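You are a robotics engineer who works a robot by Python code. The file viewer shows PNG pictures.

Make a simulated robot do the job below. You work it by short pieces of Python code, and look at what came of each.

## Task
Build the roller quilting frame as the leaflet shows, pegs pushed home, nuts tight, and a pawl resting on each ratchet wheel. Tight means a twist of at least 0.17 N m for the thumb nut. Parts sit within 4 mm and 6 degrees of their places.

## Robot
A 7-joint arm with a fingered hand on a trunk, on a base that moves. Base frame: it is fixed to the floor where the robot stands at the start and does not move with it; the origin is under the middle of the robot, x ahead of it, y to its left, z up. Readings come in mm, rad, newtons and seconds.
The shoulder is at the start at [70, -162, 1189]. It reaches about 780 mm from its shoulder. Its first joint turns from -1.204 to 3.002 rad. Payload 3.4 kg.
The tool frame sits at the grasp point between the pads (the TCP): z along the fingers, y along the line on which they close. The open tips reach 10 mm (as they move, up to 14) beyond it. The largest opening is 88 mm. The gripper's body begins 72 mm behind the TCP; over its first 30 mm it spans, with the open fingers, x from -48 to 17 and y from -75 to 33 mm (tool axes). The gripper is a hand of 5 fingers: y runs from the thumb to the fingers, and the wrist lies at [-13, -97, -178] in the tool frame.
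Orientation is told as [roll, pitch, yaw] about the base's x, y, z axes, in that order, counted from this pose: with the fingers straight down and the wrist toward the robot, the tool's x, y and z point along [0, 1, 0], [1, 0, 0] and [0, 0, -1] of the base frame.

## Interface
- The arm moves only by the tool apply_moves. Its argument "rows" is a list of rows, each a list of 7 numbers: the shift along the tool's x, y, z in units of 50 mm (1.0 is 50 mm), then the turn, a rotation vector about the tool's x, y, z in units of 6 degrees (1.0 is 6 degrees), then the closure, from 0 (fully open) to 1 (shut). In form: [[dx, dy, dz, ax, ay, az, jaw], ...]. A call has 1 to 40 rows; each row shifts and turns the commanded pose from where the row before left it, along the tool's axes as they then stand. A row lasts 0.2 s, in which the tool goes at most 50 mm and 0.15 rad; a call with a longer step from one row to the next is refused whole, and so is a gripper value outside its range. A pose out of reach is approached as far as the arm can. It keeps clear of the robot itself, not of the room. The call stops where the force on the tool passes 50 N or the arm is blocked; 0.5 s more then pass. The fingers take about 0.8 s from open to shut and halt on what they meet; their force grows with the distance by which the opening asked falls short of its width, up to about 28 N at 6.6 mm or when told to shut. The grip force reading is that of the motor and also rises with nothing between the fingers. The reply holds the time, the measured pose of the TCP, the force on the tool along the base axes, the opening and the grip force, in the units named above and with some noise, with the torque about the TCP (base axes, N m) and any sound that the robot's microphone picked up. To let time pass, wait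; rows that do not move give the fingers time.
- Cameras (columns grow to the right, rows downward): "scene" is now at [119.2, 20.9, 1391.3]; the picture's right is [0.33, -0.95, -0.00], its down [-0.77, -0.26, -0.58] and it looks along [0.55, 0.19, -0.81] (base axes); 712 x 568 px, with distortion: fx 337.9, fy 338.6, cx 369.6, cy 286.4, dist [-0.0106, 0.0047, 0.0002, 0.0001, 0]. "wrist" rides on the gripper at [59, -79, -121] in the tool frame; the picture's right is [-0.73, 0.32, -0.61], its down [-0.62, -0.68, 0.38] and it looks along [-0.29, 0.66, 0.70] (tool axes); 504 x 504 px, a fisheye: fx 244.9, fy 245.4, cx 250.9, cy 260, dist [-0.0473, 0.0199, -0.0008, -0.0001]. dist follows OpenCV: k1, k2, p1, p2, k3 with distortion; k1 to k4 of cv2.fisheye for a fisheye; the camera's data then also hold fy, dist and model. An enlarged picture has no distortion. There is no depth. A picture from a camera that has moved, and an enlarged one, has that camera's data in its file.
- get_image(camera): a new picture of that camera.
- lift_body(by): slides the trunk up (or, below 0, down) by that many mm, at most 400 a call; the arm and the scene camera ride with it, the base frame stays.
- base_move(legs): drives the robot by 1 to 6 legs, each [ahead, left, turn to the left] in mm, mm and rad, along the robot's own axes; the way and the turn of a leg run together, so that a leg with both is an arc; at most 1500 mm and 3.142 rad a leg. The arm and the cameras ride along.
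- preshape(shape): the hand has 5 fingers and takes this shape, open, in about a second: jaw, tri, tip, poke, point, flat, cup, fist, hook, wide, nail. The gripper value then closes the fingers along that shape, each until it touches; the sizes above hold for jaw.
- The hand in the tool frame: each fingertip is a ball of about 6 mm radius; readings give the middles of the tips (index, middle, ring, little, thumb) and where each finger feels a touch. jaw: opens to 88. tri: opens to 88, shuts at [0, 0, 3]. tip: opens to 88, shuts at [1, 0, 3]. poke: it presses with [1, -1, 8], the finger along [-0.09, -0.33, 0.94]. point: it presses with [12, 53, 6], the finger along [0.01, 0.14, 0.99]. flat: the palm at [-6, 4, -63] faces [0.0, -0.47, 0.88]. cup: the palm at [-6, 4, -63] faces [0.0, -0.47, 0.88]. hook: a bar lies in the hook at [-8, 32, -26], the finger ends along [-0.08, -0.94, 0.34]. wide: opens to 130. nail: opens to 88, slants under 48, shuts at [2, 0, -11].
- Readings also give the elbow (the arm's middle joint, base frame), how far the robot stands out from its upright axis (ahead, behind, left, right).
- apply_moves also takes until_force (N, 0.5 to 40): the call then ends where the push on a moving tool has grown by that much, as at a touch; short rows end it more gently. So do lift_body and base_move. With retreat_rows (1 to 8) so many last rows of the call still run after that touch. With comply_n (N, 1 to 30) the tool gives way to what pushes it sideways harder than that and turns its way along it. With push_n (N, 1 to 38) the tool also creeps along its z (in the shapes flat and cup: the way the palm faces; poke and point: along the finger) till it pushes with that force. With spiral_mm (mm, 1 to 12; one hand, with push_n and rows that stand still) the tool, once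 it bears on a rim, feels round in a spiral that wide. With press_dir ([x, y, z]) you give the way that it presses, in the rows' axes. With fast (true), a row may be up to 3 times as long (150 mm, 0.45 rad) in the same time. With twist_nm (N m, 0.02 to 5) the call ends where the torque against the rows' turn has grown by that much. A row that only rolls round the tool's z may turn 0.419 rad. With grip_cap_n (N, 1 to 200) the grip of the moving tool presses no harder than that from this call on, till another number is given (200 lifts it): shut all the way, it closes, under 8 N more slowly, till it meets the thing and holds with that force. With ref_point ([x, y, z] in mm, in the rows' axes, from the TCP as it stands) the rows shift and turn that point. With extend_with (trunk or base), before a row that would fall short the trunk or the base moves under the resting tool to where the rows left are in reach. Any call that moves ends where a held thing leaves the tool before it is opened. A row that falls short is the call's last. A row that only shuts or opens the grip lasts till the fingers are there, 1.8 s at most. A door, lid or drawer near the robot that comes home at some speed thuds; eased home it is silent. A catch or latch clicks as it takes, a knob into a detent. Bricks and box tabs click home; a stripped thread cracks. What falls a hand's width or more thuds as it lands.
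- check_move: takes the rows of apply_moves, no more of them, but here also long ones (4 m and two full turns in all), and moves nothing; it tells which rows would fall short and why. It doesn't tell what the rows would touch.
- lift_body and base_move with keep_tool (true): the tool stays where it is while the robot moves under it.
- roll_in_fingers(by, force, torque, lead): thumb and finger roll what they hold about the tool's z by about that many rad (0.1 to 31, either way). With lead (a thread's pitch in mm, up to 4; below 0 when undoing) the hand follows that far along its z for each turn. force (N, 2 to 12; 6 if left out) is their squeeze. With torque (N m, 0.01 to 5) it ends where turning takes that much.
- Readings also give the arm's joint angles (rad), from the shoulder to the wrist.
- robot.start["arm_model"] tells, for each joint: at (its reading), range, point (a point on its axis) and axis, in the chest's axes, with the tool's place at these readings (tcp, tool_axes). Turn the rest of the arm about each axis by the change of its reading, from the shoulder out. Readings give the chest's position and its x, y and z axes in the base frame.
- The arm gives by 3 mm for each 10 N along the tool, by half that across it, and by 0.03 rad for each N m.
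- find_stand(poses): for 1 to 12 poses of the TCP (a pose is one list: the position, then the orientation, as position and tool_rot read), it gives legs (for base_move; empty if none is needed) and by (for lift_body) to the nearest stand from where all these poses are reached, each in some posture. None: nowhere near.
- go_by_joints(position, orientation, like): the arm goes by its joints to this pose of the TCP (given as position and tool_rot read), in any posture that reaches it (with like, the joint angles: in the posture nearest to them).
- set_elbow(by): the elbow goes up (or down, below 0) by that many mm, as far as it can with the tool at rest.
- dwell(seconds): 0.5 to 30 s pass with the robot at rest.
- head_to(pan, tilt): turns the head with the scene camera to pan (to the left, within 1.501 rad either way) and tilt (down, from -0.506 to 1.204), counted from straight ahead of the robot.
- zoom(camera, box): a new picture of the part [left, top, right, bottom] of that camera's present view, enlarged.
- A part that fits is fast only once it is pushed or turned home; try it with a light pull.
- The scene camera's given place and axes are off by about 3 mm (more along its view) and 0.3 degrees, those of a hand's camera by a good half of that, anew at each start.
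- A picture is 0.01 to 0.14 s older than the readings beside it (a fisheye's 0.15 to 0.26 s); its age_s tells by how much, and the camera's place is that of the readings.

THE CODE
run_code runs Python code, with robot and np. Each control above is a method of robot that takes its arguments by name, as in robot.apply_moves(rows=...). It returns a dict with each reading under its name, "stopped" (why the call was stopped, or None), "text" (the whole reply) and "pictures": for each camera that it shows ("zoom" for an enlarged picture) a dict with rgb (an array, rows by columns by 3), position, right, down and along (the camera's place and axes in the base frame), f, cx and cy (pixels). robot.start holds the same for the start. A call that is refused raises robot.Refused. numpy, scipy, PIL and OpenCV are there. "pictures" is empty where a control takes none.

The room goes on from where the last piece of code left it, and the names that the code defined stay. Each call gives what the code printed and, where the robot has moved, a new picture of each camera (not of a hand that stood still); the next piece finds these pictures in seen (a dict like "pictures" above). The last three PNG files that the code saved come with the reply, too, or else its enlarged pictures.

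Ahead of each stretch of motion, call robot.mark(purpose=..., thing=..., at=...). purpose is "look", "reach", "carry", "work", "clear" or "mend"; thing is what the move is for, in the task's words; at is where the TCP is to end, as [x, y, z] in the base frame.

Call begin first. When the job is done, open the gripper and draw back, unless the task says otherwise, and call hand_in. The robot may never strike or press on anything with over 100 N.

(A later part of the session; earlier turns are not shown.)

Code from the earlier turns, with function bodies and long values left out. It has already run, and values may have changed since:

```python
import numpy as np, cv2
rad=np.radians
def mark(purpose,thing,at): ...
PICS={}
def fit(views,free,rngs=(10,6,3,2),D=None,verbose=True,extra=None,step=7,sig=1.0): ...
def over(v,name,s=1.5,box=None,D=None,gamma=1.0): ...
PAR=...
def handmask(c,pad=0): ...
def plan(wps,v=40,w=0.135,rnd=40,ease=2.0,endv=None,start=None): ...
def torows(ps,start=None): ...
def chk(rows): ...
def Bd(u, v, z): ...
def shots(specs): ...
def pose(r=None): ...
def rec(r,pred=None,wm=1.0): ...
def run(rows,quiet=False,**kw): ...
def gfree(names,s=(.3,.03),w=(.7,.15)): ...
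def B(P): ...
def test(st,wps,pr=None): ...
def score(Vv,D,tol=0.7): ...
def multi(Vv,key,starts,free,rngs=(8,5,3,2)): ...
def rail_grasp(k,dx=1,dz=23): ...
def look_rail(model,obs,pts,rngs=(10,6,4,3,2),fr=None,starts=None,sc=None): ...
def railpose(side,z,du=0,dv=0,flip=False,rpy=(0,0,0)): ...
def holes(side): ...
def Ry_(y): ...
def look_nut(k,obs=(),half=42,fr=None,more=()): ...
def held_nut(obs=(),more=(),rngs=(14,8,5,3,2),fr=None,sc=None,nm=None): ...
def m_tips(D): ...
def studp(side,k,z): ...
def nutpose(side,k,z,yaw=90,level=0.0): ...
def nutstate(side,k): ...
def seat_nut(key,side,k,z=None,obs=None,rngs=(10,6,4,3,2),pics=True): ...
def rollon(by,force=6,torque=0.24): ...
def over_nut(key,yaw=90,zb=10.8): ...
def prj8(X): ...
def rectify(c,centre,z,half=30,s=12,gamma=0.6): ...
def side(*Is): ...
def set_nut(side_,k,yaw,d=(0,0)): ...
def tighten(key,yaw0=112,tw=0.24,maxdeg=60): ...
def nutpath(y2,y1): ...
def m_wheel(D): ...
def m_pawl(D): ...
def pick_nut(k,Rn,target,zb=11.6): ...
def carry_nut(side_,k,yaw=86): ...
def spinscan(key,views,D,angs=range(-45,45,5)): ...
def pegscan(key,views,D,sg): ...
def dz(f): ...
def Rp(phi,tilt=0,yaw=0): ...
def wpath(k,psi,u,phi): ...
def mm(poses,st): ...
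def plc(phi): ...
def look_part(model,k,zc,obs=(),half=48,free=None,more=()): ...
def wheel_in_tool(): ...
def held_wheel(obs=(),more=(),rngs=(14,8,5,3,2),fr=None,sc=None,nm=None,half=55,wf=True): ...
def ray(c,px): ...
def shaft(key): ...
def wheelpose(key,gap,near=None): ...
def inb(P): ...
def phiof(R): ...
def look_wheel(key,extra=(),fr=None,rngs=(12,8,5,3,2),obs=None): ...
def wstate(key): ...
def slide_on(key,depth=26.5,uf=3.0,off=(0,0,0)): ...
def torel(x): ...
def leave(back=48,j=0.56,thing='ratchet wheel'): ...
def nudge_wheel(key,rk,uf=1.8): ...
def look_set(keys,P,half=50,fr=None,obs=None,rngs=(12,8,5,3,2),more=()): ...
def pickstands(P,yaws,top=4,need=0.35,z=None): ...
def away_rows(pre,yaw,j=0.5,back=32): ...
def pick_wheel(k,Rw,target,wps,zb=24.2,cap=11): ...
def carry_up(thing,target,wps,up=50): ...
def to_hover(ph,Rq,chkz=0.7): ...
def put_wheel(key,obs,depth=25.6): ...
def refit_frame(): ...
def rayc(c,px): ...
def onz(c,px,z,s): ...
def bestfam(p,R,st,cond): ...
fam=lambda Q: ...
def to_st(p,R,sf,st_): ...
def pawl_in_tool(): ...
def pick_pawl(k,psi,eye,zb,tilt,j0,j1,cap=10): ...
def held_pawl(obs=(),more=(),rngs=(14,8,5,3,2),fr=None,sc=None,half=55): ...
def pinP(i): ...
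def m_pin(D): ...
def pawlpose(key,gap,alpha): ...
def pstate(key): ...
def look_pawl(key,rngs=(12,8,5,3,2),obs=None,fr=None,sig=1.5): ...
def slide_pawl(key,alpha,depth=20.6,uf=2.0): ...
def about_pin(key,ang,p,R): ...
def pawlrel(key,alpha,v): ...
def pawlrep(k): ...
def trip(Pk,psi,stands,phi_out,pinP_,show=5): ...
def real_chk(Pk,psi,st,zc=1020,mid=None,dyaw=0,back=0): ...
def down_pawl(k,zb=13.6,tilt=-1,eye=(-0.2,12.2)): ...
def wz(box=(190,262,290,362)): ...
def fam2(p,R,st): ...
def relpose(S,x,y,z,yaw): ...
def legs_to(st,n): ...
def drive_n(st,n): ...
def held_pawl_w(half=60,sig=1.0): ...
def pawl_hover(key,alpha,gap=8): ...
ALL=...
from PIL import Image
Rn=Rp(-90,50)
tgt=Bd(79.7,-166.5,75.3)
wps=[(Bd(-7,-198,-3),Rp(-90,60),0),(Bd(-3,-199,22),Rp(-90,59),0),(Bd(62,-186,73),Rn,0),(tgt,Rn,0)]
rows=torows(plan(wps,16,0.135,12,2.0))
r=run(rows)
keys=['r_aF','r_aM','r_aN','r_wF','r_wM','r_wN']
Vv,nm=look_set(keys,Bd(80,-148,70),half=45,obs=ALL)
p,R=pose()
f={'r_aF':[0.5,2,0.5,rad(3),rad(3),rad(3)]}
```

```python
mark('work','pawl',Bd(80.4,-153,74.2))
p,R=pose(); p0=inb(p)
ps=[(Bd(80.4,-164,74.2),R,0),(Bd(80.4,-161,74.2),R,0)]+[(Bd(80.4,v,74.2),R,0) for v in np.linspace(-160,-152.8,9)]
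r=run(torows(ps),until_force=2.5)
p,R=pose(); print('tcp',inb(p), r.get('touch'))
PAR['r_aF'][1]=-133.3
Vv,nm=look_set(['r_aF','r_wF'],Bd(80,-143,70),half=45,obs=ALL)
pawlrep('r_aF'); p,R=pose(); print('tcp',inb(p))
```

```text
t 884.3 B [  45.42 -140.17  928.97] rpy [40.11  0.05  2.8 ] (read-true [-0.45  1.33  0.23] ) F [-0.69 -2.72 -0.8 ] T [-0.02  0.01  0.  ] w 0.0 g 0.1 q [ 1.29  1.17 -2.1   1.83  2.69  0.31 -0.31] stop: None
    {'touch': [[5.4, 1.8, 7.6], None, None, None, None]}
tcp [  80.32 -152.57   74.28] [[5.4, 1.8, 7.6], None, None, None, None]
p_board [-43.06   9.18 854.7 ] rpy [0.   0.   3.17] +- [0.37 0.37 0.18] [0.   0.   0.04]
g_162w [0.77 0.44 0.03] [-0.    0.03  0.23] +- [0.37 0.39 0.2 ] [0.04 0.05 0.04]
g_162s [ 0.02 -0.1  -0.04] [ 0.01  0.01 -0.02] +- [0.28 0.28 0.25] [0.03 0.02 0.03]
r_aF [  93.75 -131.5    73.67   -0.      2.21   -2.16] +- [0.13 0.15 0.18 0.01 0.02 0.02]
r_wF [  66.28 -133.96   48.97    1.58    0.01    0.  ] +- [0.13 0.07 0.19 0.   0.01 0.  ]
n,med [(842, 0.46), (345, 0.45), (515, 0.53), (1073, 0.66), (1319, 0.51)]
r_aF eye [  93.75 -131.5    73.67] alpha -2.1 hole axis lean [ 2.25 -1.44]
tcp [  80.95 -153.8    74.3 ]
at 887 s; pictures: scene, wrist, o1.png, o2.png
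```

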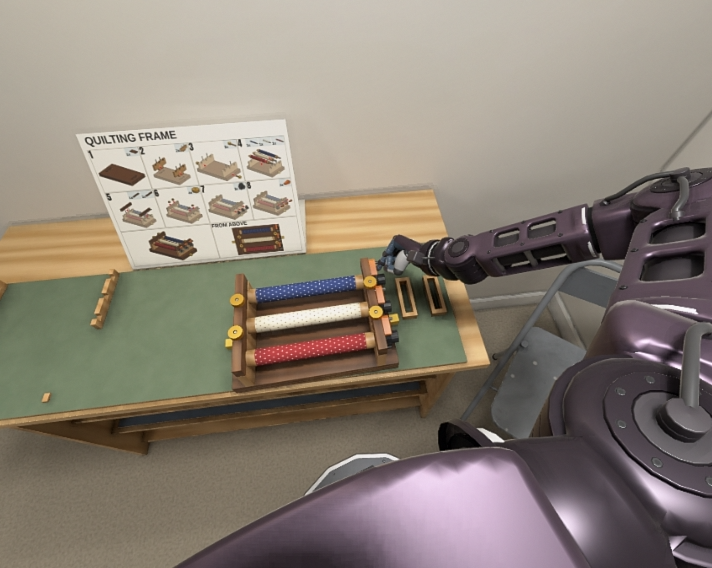

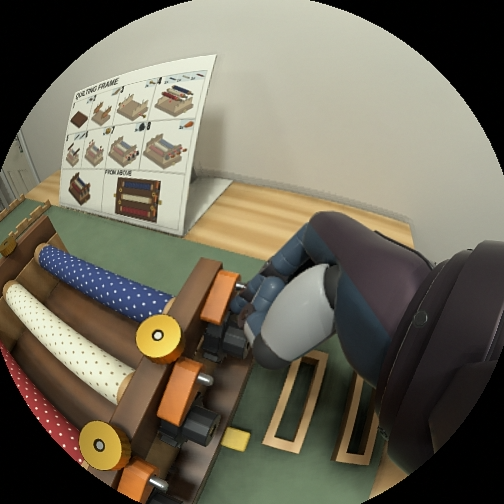

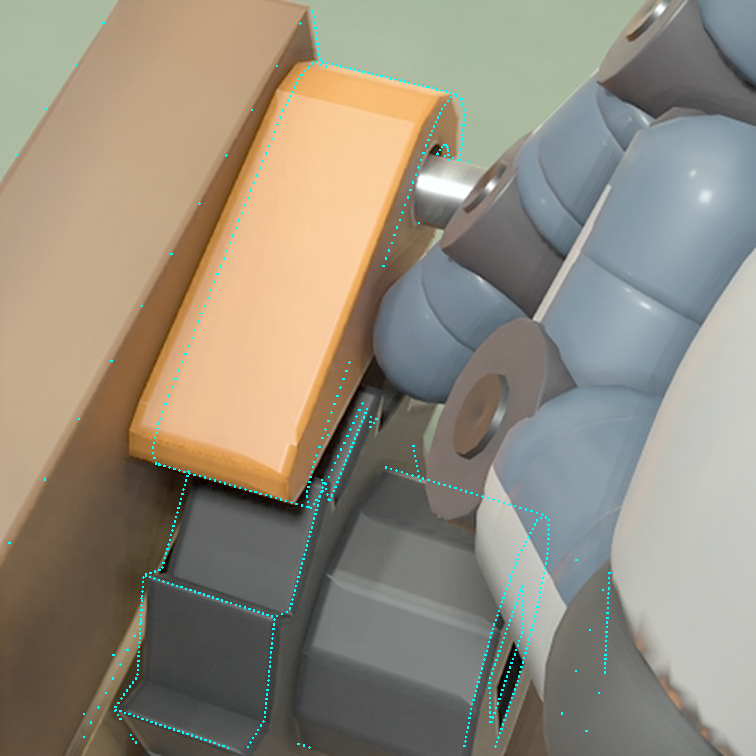

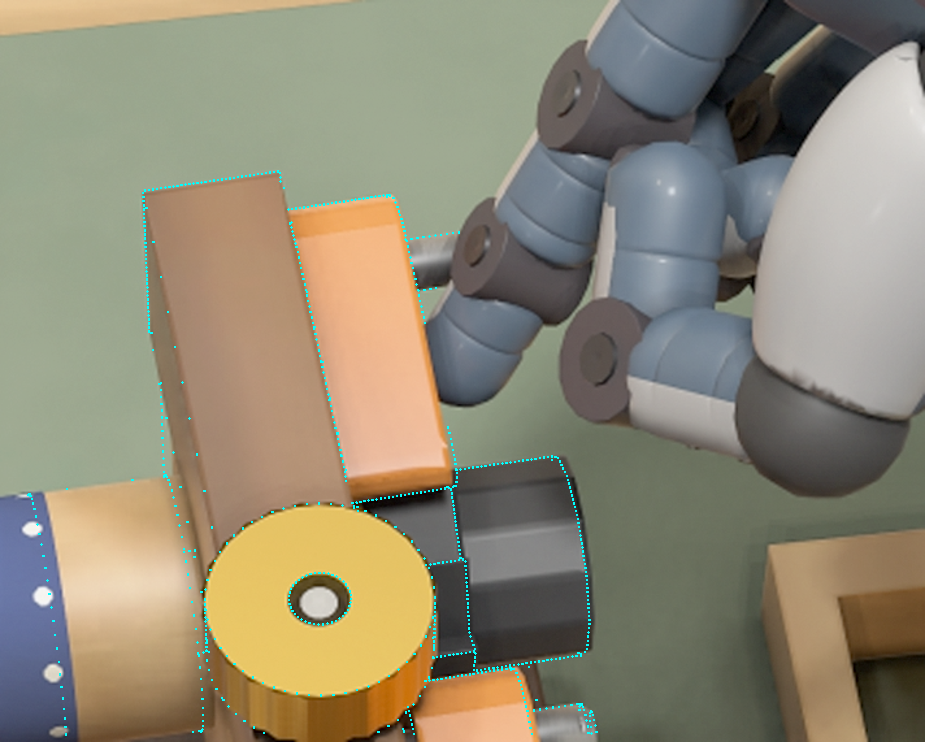

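```python
mark('clear','pawl',Bd(81,-168,74.3))
p,R=pose()
ps=[(Bd(80.9,v,74.3),R,0) for v in (-155,-157,-160,-164,-168)]
r=run(torows(ps))
Vv,nm=look_set(['r_aF','r_wF'],Bd(80,-143,70),half=45,obs=ALL)
pawlrep('r_aF'); p,R=pose(); print('tcp',inb(p))
```

```text
t 888.4 B [  46.83 -153.89  929.02] rpy [40.13  0.08  3.02] (read-true [-1.52  0.97 -0.02] ) F [ 0.12 -0.85  0.  ] T [0.02 0.02 0.02] w 0.0 g 0.1 q [ 1.26  1.2  -2.07  1.82  2.65  0.27 -0.29] stop: None
p_board [-42.92   8.4  854.66] rpy [0.   0.   3.15] +- [0.36 0.36 0.18] [0.   0.   0.04]
g_163w [-0.09  0.55 -0.25] [-0.07  0.1  -0.02] +- [0.35 0.38 0.19] [0.03 0.05 0.04]
g_163s [-0.02  0.02  0.11] [-0.01 -0.01  0.  ] +- [0.28 0.28 0.24] [0.02 0.02 0.03]
r_aF [  93.06 -131.59   73.76    0.      2.22   -2.19] +- [0.09 0.06 0.13 0.01 0.01 0.01]
r_wF [  66.37 -134.17   48.8     1.55    0.     -0.01] +- [0.09 0.05 0.15 0.   0.   0.  ]
n,med [(893, 0.44), (600, 0.52), (520, 0.47), (1136, 0.53), (1425, 0.45)]
r_aF eye [  93.06 -131.59   73.76] alpha -1.1 hole axis lean [ 0.88 -0.97]
tcp [  80.75 -166.43   74.11]
at 888 s; pictures: scene, wrist, o1.png, o2.png
```

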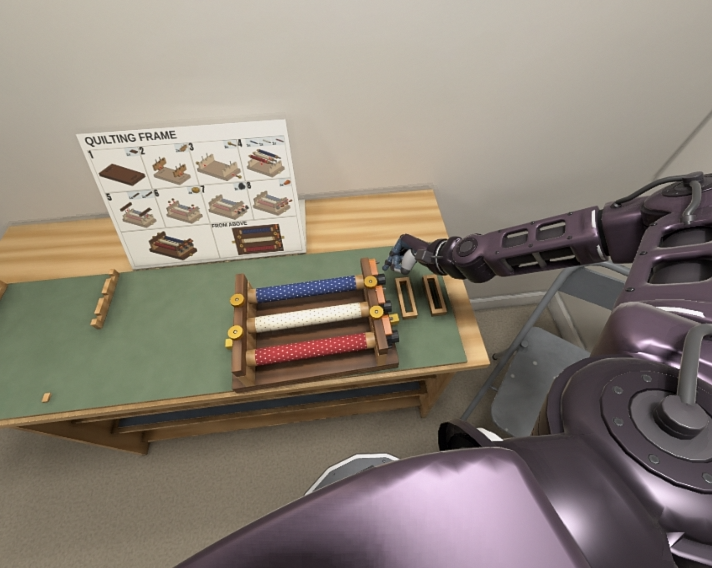

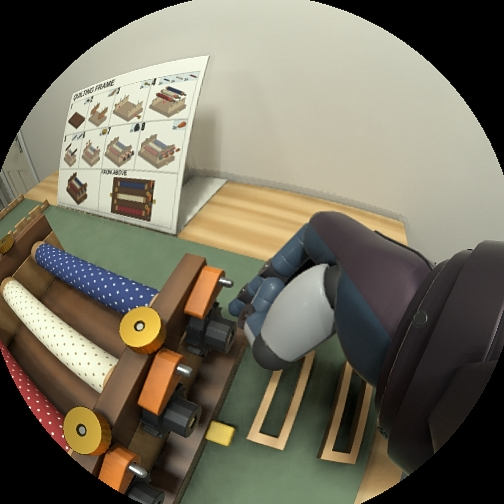

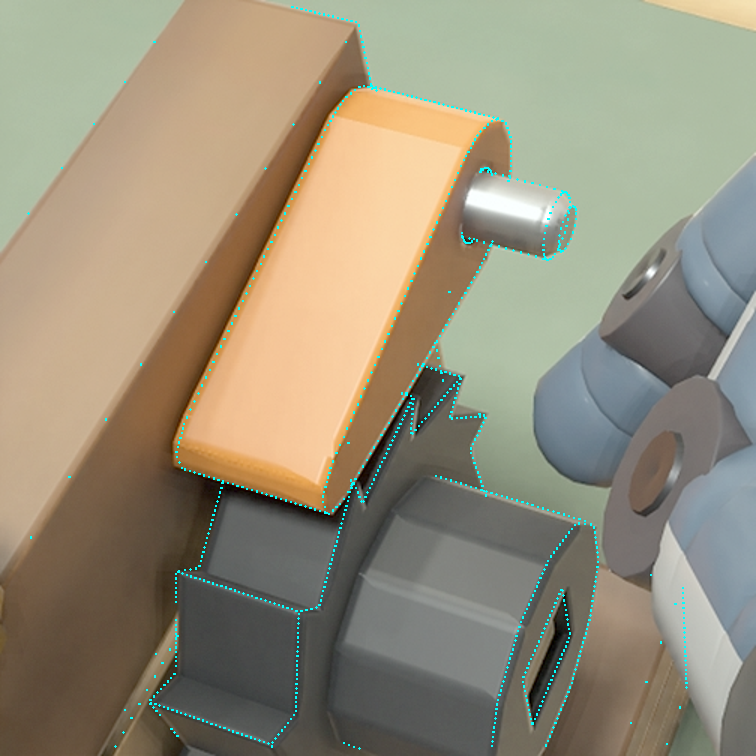

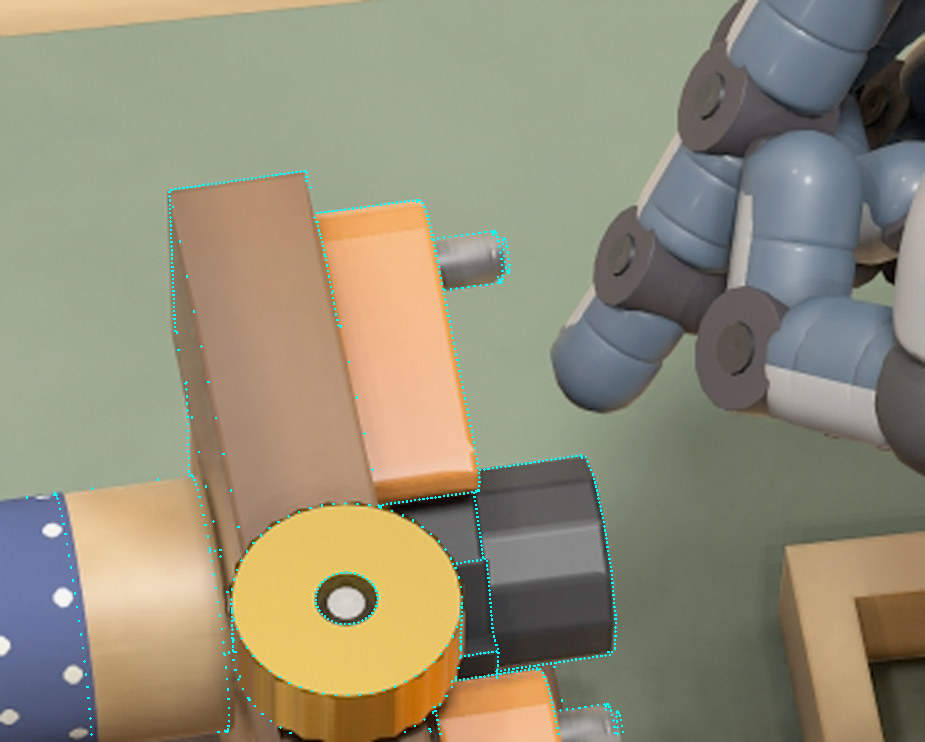

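```python
ks=[k for k in PICS if k.startswith(('s15','s16'))]
ims=[]
for k in ks:
    P=PICS[k]
    if P['cam']=='scene':
        d=Bd(80,-143,75)-np.array(P['position'])
        x=P['cx']+P['f']*(d@np.array(P['right']))/(d@np.array(P['along'])); y=P['cy']+P['f']*(d@np.array(P['down']))/(d@np.array(P['along']))
        h=P['f']*28/(d@np.array(P['along']))
        H,W=P['rgb'].shape[:2]
        if h>30 and x-h>-10 and y-h>-10 and x+h<W+10 and y+h<H+10:
            im=Image.fromarray(P['rgb']).crop((int(x-h),int(y-h),int(x+h),int(y+h))).resize((300,300),Image.LANCZOS)
            from PIL import ImageDraw
            ImageDraw.Draw(im).text((5,5),k,fill=(255,255,0)); ims.append(im)
print(len(ims))
n=len(ims); M=Image.new('RGB',(300*5,300*((n+4)//5)))
for i,im in enumerate(ims): M.paste(im,(300*(i%5),300*(i//5)))
M.save('a1.png')
```

```text
9
at 888 s; pictures: a1.png
```

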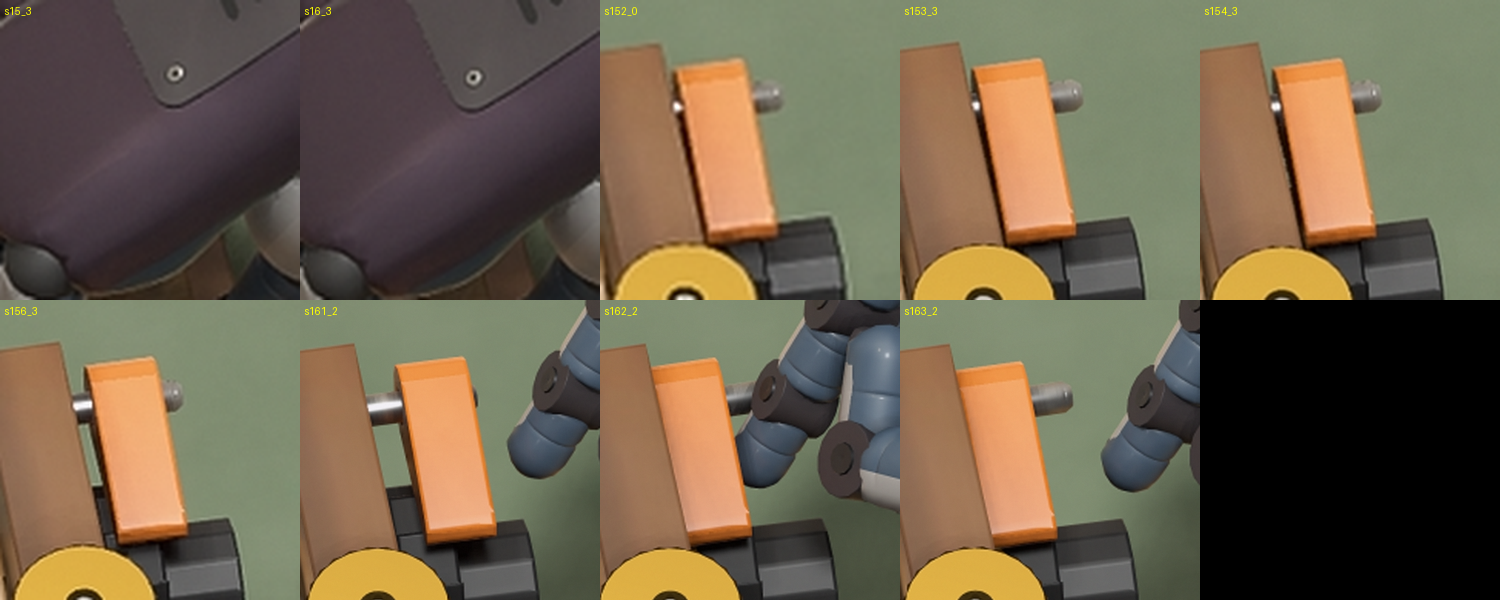

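```python
r=robot.dwell(seconds=8); rec(r)
keys=['r_aF','r_aM','r_aN','r_wF','r_wM','r_wN']
Vv,nm=look_set(keys,Bd(80,-143,70),half=45,obs=ALL,more=[('wrist',Bd(15,-143,65),45),('wrist',Bd(-50,-143,65),45)])
for k in keys[:3]: pawlrep(k)
```

```text
p_board [-42.93   8.53 854.63] rpy [0.   0.   3.08] +- [0.36 0.36 0.18] [0.   0.   0.04]
g_164w [ 1.13 -0.25 -0.57] [-0.13  0.07 -0.02] +- [0.36 0.38 0.19] [0.03 0.03 0.04]
g_164s [-0.1   0.01  0.13] [-0.01  0.    0.  ] +- [0.28 0.28 0.25] [0.02 0.02 0.03]
r_aF [  92.87 -131.53   73.96   -0.      2.23   -2.18] +- [0.09 0.06 0.12 0.01 0.01 0.01]
r_aM [  26.53 -133.76   74.46    0.03    2.17   -2.23] +- [0.05 0.06 0.13 0.02 0.01 0.01]
r_aN [ -39.75 -133.81   74.9     0.01    2.21   -2.19] +- [0.1  0.12 0.24 0.01 0.01 0.01]
r_wF [  66.22 -134.13   49.28    1.55   -0.     -0.02] +- [0.08 0.05 0.14 0.   0.   0.  ]
r_wM [   0.97 -134.16   50.06    1.56    0.25   -0.25] +- [0.05 0.07 0.19 0.   0.   0.  ]
r_wN [ -65.16 -134.67   49.68    1.56   -0.      0.01] +- [0.11 0.07 0.18 0.   0.01 0.01]
n,med [(903, 0.44), (626, 0.43), (538, 0.48), (1151, 0.49), (1518, 0.42), (957, 0.5), (942, 0.47)]
r_aF eye [  92.87 -131.53   73.96] alpha -0.9 hole axis lean [ 0.98 -1.15]
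r_aM eye [  26.53 -133.76   74.46] alpha -2.3 hole axis lean [0.5 1.5]
r_aN eye [ -39.75 -133.81   74.9 ] alpha -1.4 hole axis lean [ 0.85 -0.49]
at 896 s; pictures: scene, wrist, o1.png, o2.png
```

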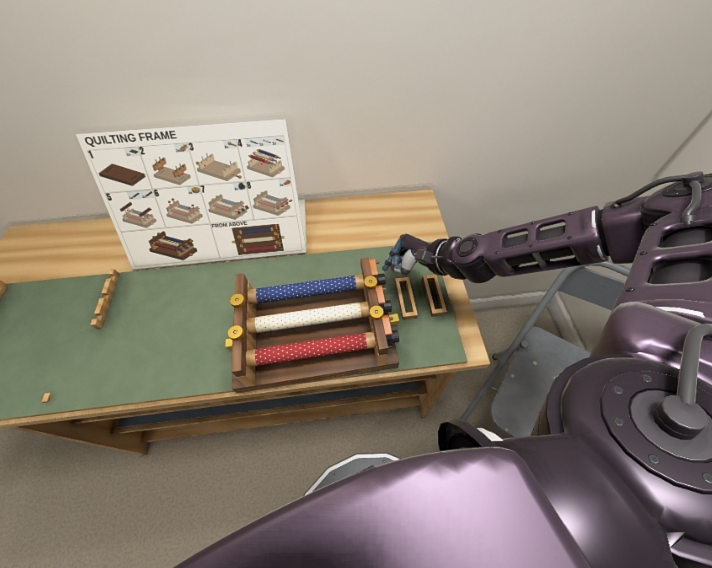

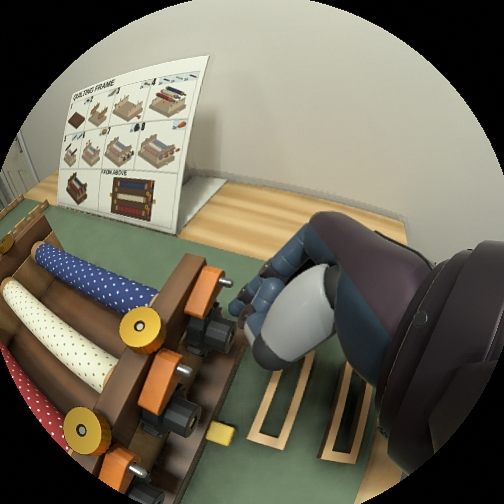

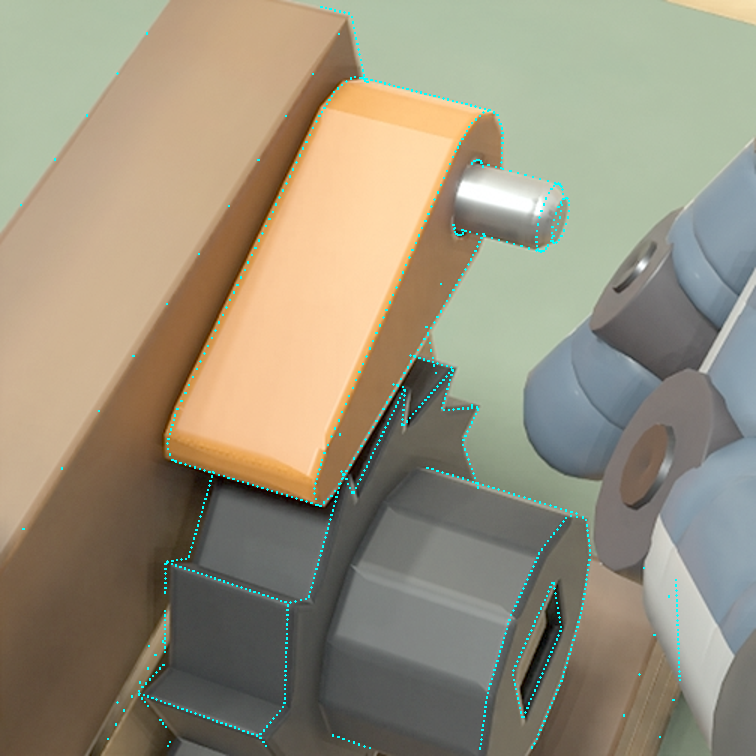

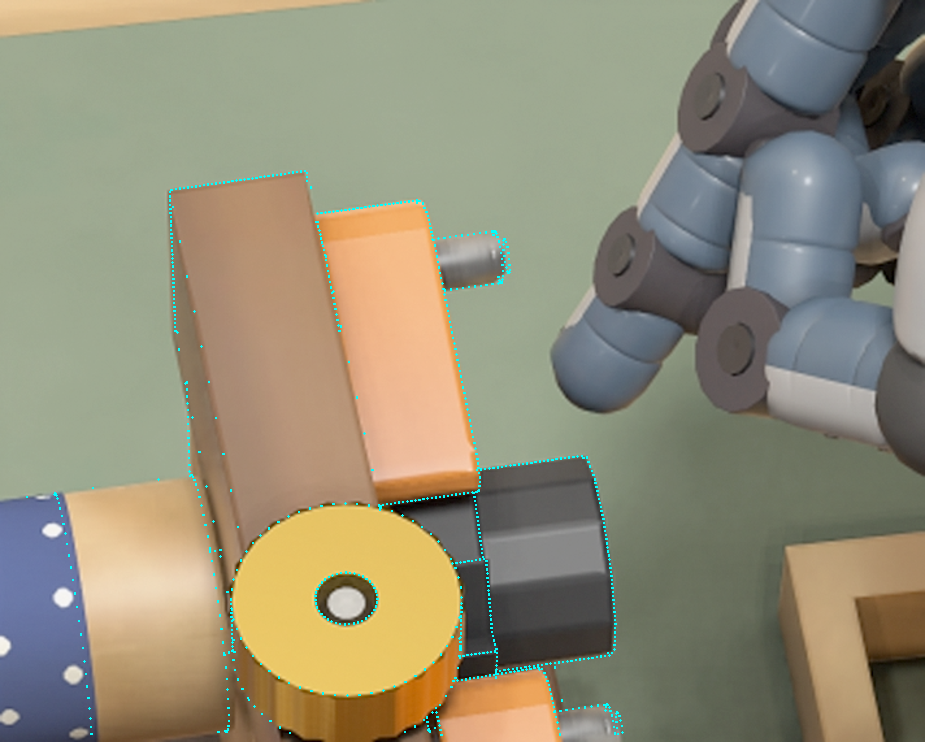

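```python
over(Vv[5],'a1',s=1.3,gamma=0.7); over(Vv[6],'a2',s=1.3,gamma=0.7)
nm2=shots([('scene',Bd(-50,-143,70),20),('scene',Bd(15,-143,70),20),('wrist',Bd(0,-170,-11),30),('scene',Bd(0,172,-11),20)])
M=Image.new('RGB',(1400,1200))
for i,n in enumerate(nm2):
    im=Image.fromarray(PICS[n]['rgb']); im=im.resize((700,int(700*im.height/im.width)),Image.LANCZOS).crop((0,0,700,600))
    M.paste(im,(700*(i%2),600*(i//2)))
M.save('a3.png')
```

```text
at 896 s; pictures: a1.png, a2.png, a3.png
```

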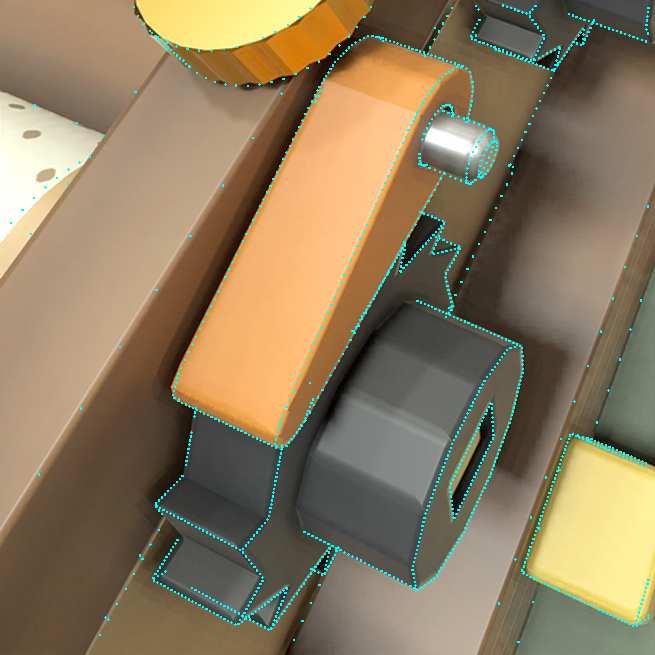

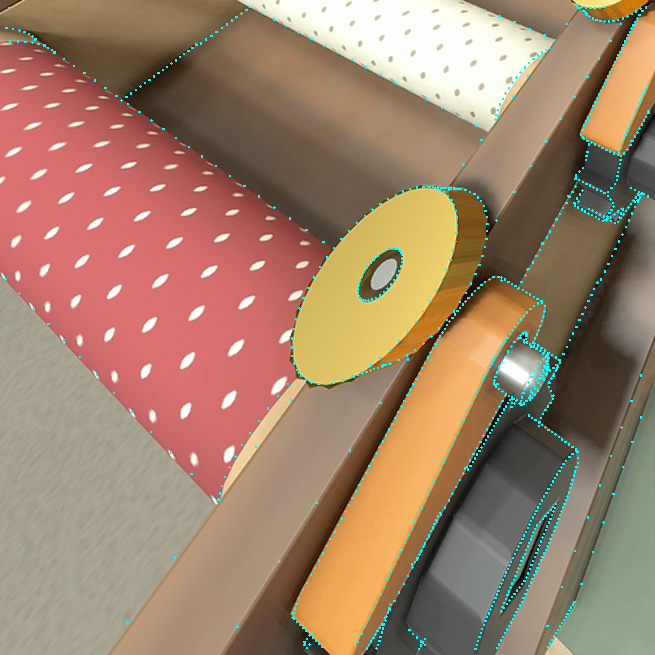

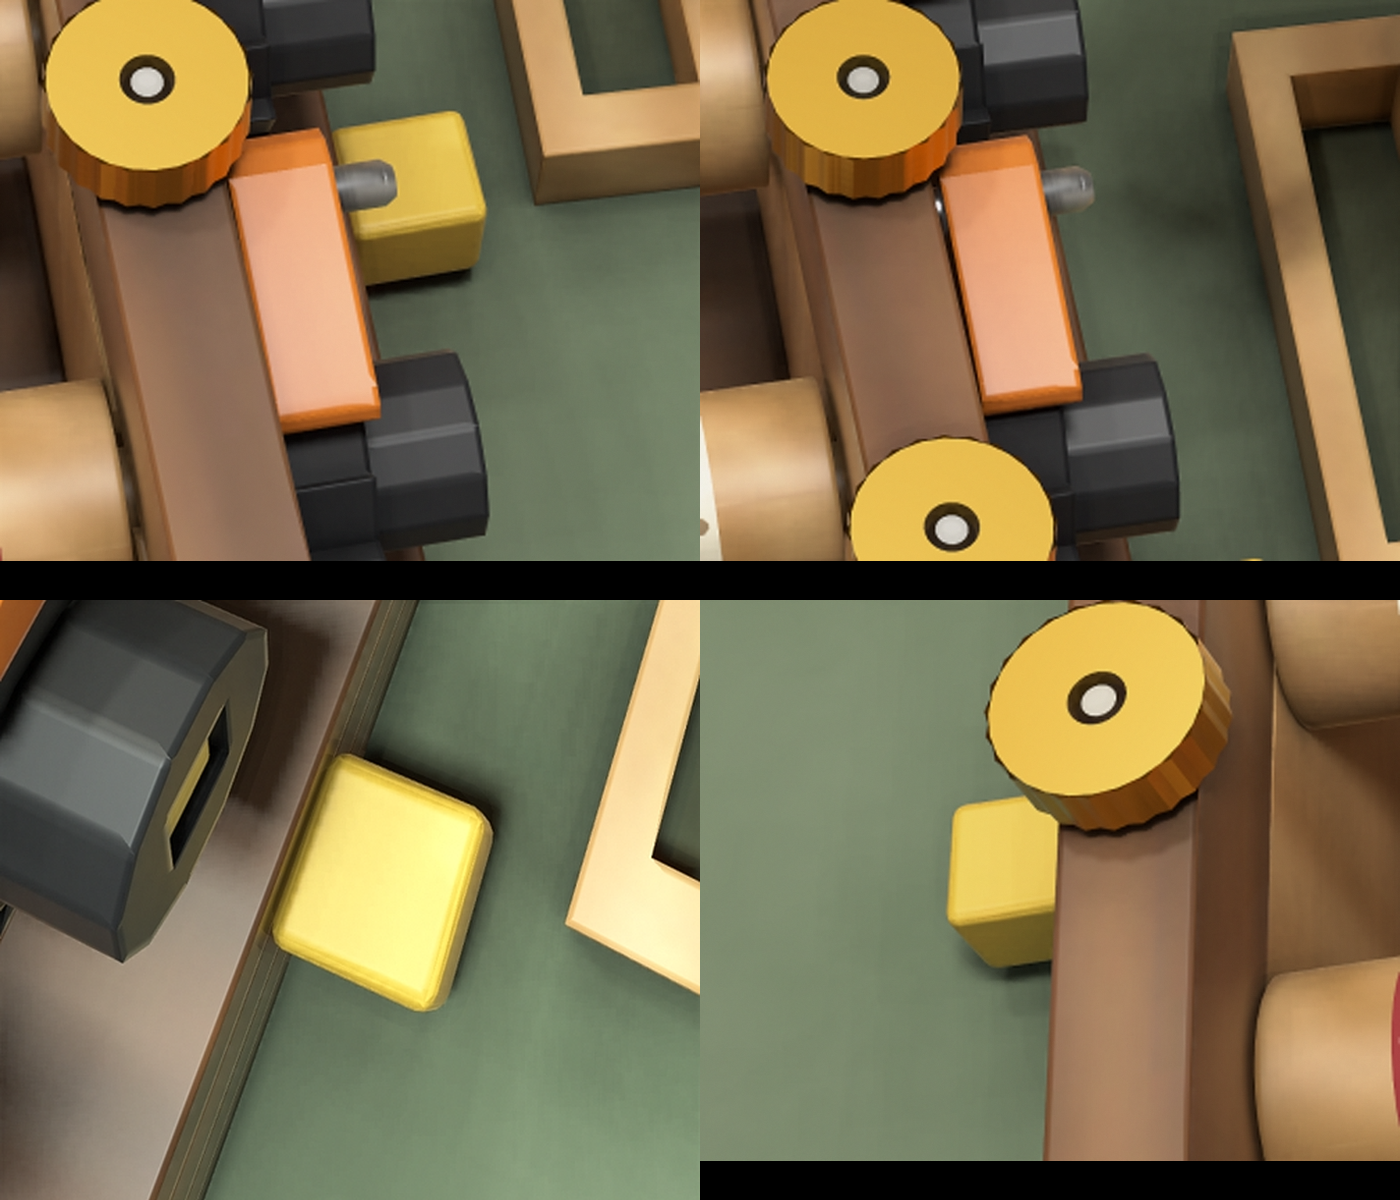

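```python
nm3=shots([('scene',Bd(0,0,40),190),('scene',Bd(0,140,40),70),('scene',Bd(0,172,-11),22),('scene',Bd(0,-140,45),70),('wrist',None,0),('wrist',Bd(0,-170,-11),40)])
for k in nm3: handmask(PICS[k],0)
Vw=[(PICS[n],ALL) for n in nm3]
f={'p_board':[1,1,0.2,0,0,rad(0.3)]}; f.update(gfree(nm3,w=(1,0.15)))
fit(Vw,f,rngs=(8,5,3,2),step=4)
print('L',pegscan('r_pegL',Vw[1:3],PAR,1))
print('R',pegscan('r_pegR',[Vw[3],Vw[5]],PAR,-1))
for k in PAR:
    if k.startswith('r_'): print(k,np.round(PAR[k][:3],1),np.round(np.degrees(PAR[k][3:6]),1))
over(Vw[0],'a1',s=1.6,gamma=0.7); over(Vw[2],'a2',s=1.2,gamma=0.7)
print(PAR['p_board0'],PAR['p_board'], np.linalg.norm(PAR['p_board0'][:2]-PAR['p_board'][:2]))
```

```text
p_board [-42.82   8.51 854.88] rpy [0.   0.   2.95] +- [0.34 0.34 0.17] [0.   0.   0.03]
g_166s [ 0.02  0.01 -0.54] [-0.04  0.    0.01] +- [0.28 0.28 0.19] [0.02 0.02 0.03]
g_166w [-0.33 -0.1  -0.34] [ 0.08 -0.01 -0.12] +- [0.34 0.37 0.25] [0.05 0.05 0.06]
n,med [(1003, 0.41), (690, 0.6), (266, 0.7), (1085, 0.52), (895, 0.42), (511, 0.45)]
[(np.float64(168.5), 37), (np.float64(169.0), 62), (np.float64(169.5), 59), (np.float64(170.0), 76), (np.float64(170.5), 50), (np.float64(171.0), 43), (np.float64(171.5), 48), (np.float64(172.0), 49), (np.float64(172.5), 46), (np.float64(173.0), 48), (np.float64(173.5), 41), (np.float64(174.0), 41), (np.float64(174.5), 67), (np.float64(175.0), 61), (np.float64(175.5), 44)]
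L 170.0
[(np.float64(168.5), 86), (np.float64(169.0), 100), (np.float64(169.5), 115), (np.float64(170.0), 126), (np.float64(170.5), 125), (np.float64(171.0), 123), (np.float64(171.5), 98), (np.float64(172.0), 108), (np.float64(172.5), 95), (np.float64(173.0), 104), (np.float64(173.5), 118), (np.float64(174.0), 105), (np.float64(174.5), 86), (np.float64(175.0), 96), (np.float64(175.5), 88)]
R 170.0
r_upL [  0.1 125.2   0.4] [-0.1  0.1  0. ]
r_upR [   0.  -124.7    0.2] [-0.1  0.   0.1]
r_pegR [   0.6 -170.1  -12.3] [-1.1 -3.4  0.5]
r_pegL [ -1.  169.9 -12.5] [ -0.  -0. 180.]
r_cream [ 0.8  1.9 50. ] [ 0.  16.5  0. ]
r_red [-65.3   1.3  50.2] [ 0.  -0.1  0. ]
r_blue [66.5  2.1 50.1] [0.  0.1 0. ]
r_rail1 [  -0.  -124.3   58.4] [-0.3  0.3  0.6]
r_rail2 [ -0.2 125.4  58.6] [  -0.4   -0.1 -179.4]
r_nRf [  33.3 -124.5   88.1] [-0.3  0.3  0. ]
r_nRn [ -32.7 -124.2   88.2] [-0.3  0.3  0. ]
r_nLn [-33.1 125.2  88.3] [0.7 0.6 0. ]
r_nLf [ 33.  125.4  88.4] [0.6 0.8 0. ]
r_wM [   1.  -134.2   50.1] [ 89.5  14.5 -14.4]
r_wN [ -65.2 -134.7   49.7] [89.5 -0.1  0.5]
r_wF [  66.2 -134.1   49.3] [88.7 -0.1 -1.1]
r_pinN [ -39.9 -154.7   75.4] [0. 0. 0.]
r_pinM [  26.1 -154.    75.3] [0. 0. 0.]
r_pinF [  92.4 -153.4   75. ] [0. 0. 0.]
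r_aF [  92.9 -131.5   74. ] [  -0.1  127.6 -125.1]
r_aM [  26.5 -133.8   74.5] [   1.9  124.2 -127.5]
r_aN [ -39.7 -133.8   74.9] [   0.6  126.7 -125.6]
[593.64  79.67 854.38   0.     0.     0.21] [550.77  79.88 854.88   0.     0.     0.26] 42.87148497518879
at 896 s; pictures: a1.png, a2.png
```

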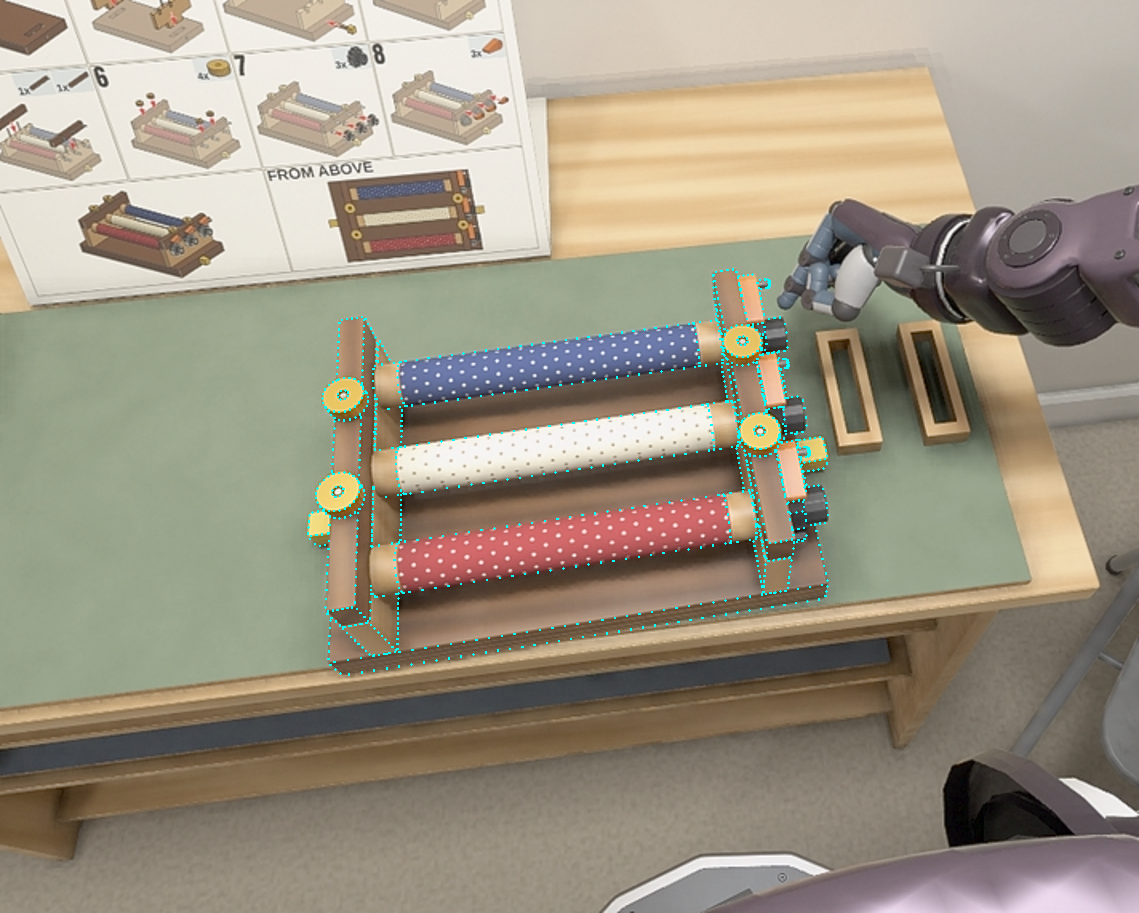

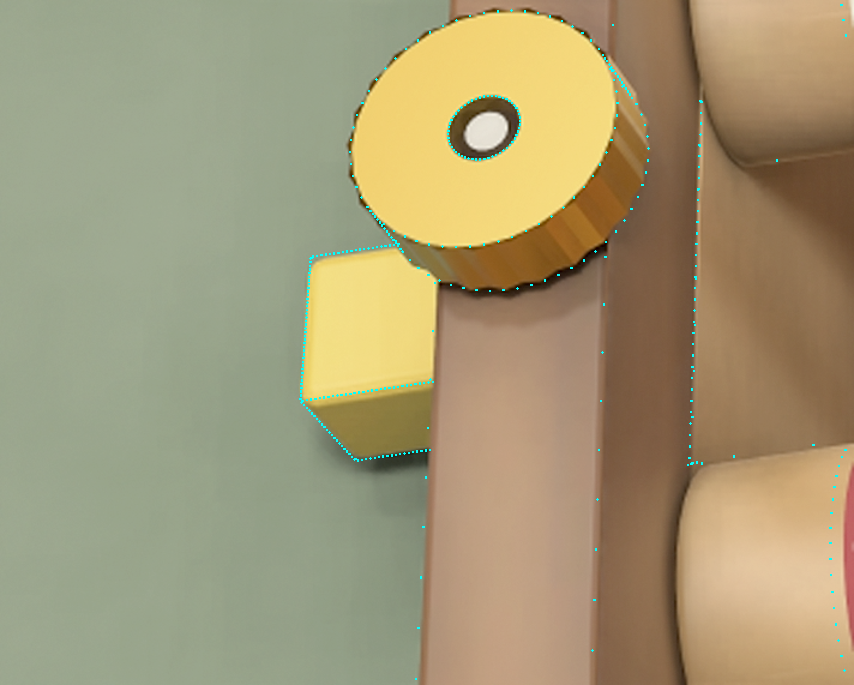

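```python
r=robot.zoom(camera='scene',box=[228,218,292,262]); im=Image.fromarray(r['pictures']['zoom']['rgb']); print(im.size)
im.resize((im.width*2,im.height*2),Image.LANCZOS).save('a1.png')
r=robot.zoom(camera='wrist',box=[100,170,170,230]); im=Image.fromarray(r['pictures']['zoom']['rgb']); print(im.size)
im.resize((im.width*2,im.height*2),Image.LANCZOS).save('a2.png')
```

```text
(712, 571)
(504, 504)
at 896 s; pictures: a1.png, a2.png
```

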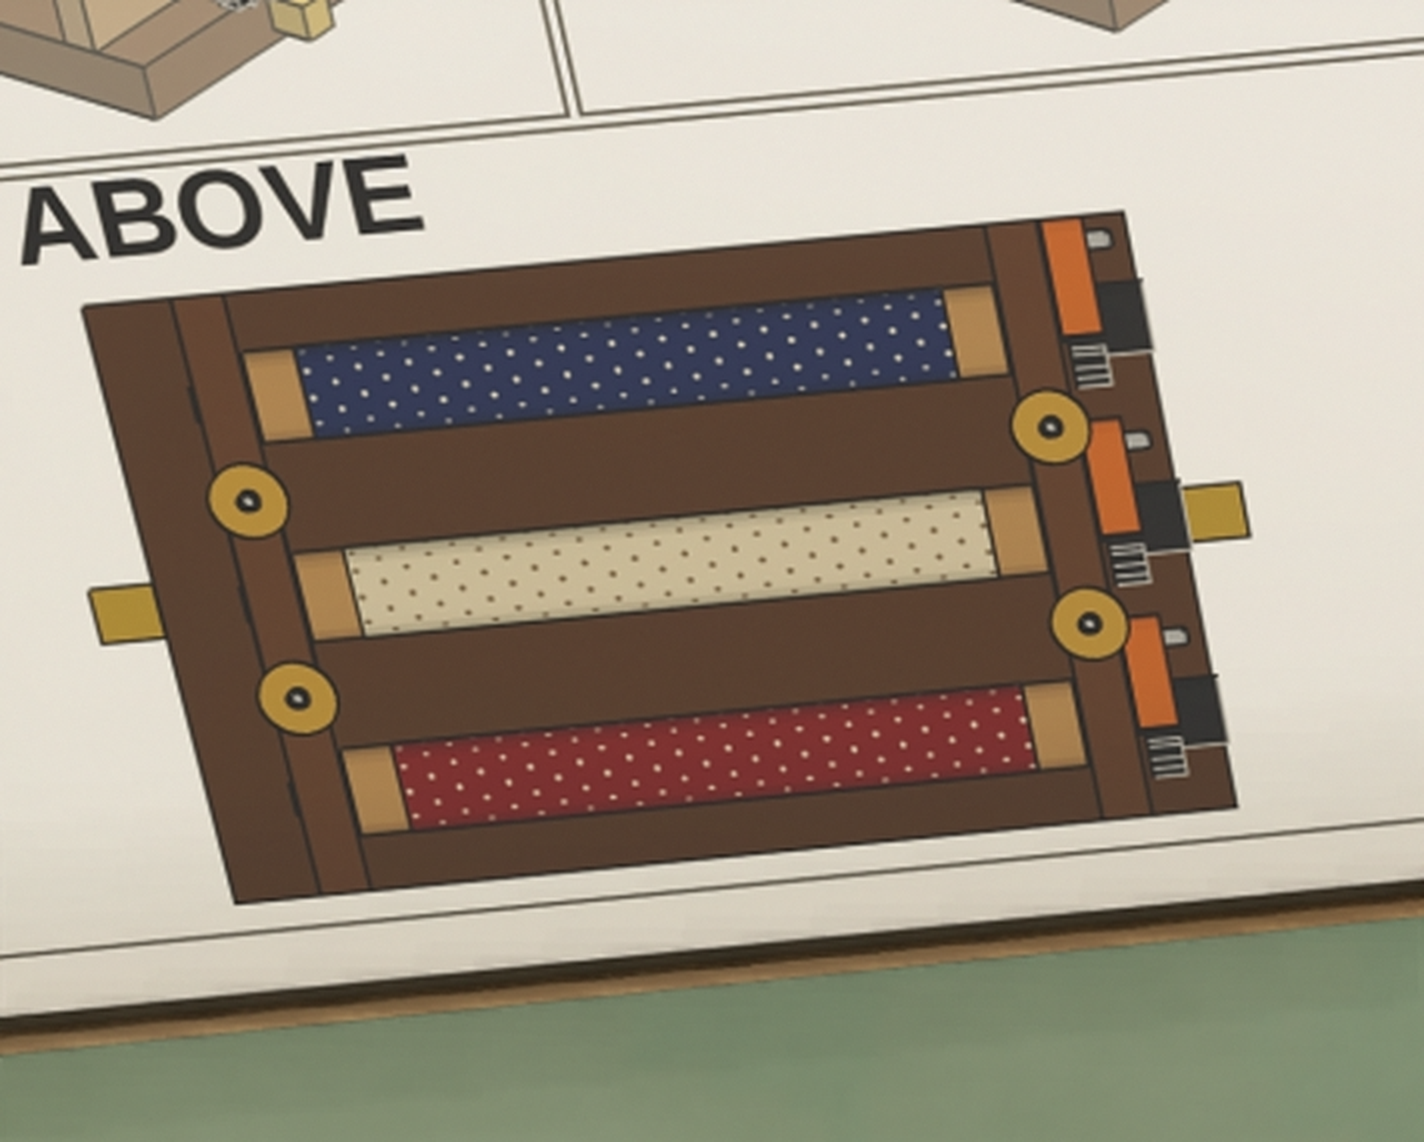

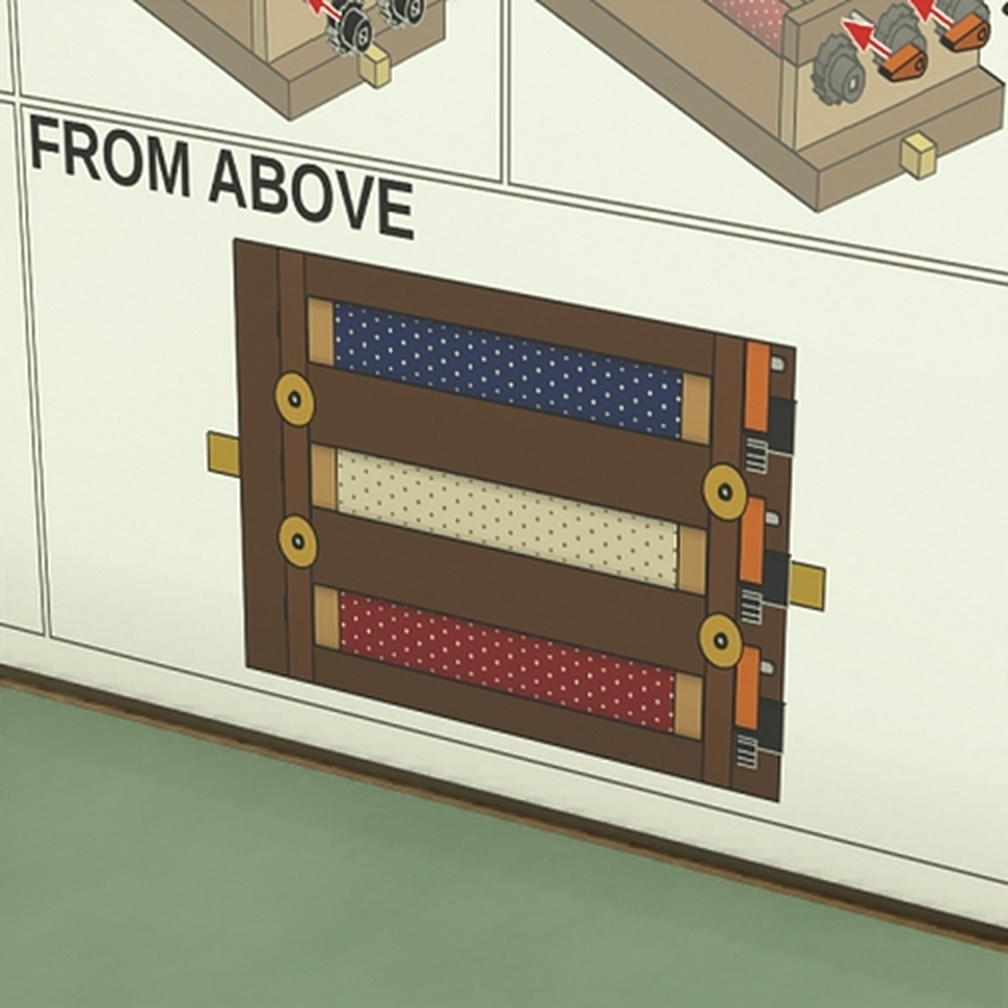

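```python
p,R=pose()
best=None
for tg,Rt in [((50,-250,170),(-90,45)),((60,-250,160),(-95,40)),((60,-260,140),(-100,40))]:
    wps=[(Bd(80,-190,84),R,0),(Bd(*tg),Rp(*Rt),0)]
    rows=torows(plan(wps,30,0.135,20,2.0)); t=chk(rows); print(tg,len(rows),t[:120])
    if t.startswith('every row'): best=(rows,tg); break
if best:
    mark('clear','quilting frame',Bd(*best[1]))
    r=run(best[0])
    r=robot.preshape(shape='jaw'); rec(r); print(r['width'],r['fingertips'])
```

```text
(50, -250, 170) 7 every row is in reach
fingertips at the last pose, as now bent (base frame): [[660.0, -146.0, 1026.0], [669.0, -180.0, 1
t 899.5 B [  19.8  -238.34 1024.74] rpy [44.98  0.05  2.86] (read-true [-0.45  0.79 -0.34] ) F [ 0.86 -0.29 -0.3 ] T [ 0.02 -0.01  0.02] w 0.0 g 0.1 q [ 1.79  1.65 -2.33  1.98  1.88 -0.14  0.43] stop: None
80.0 [[3.8, 46.0, 3.7], [-8.9, 44.6, 3.6], [-23.2, 43.2, 2.6], [-35.9, 41.4, -13.5], [0.0, -48.0, 1.2]]
at 901 s; pictures: scene, wrist
```

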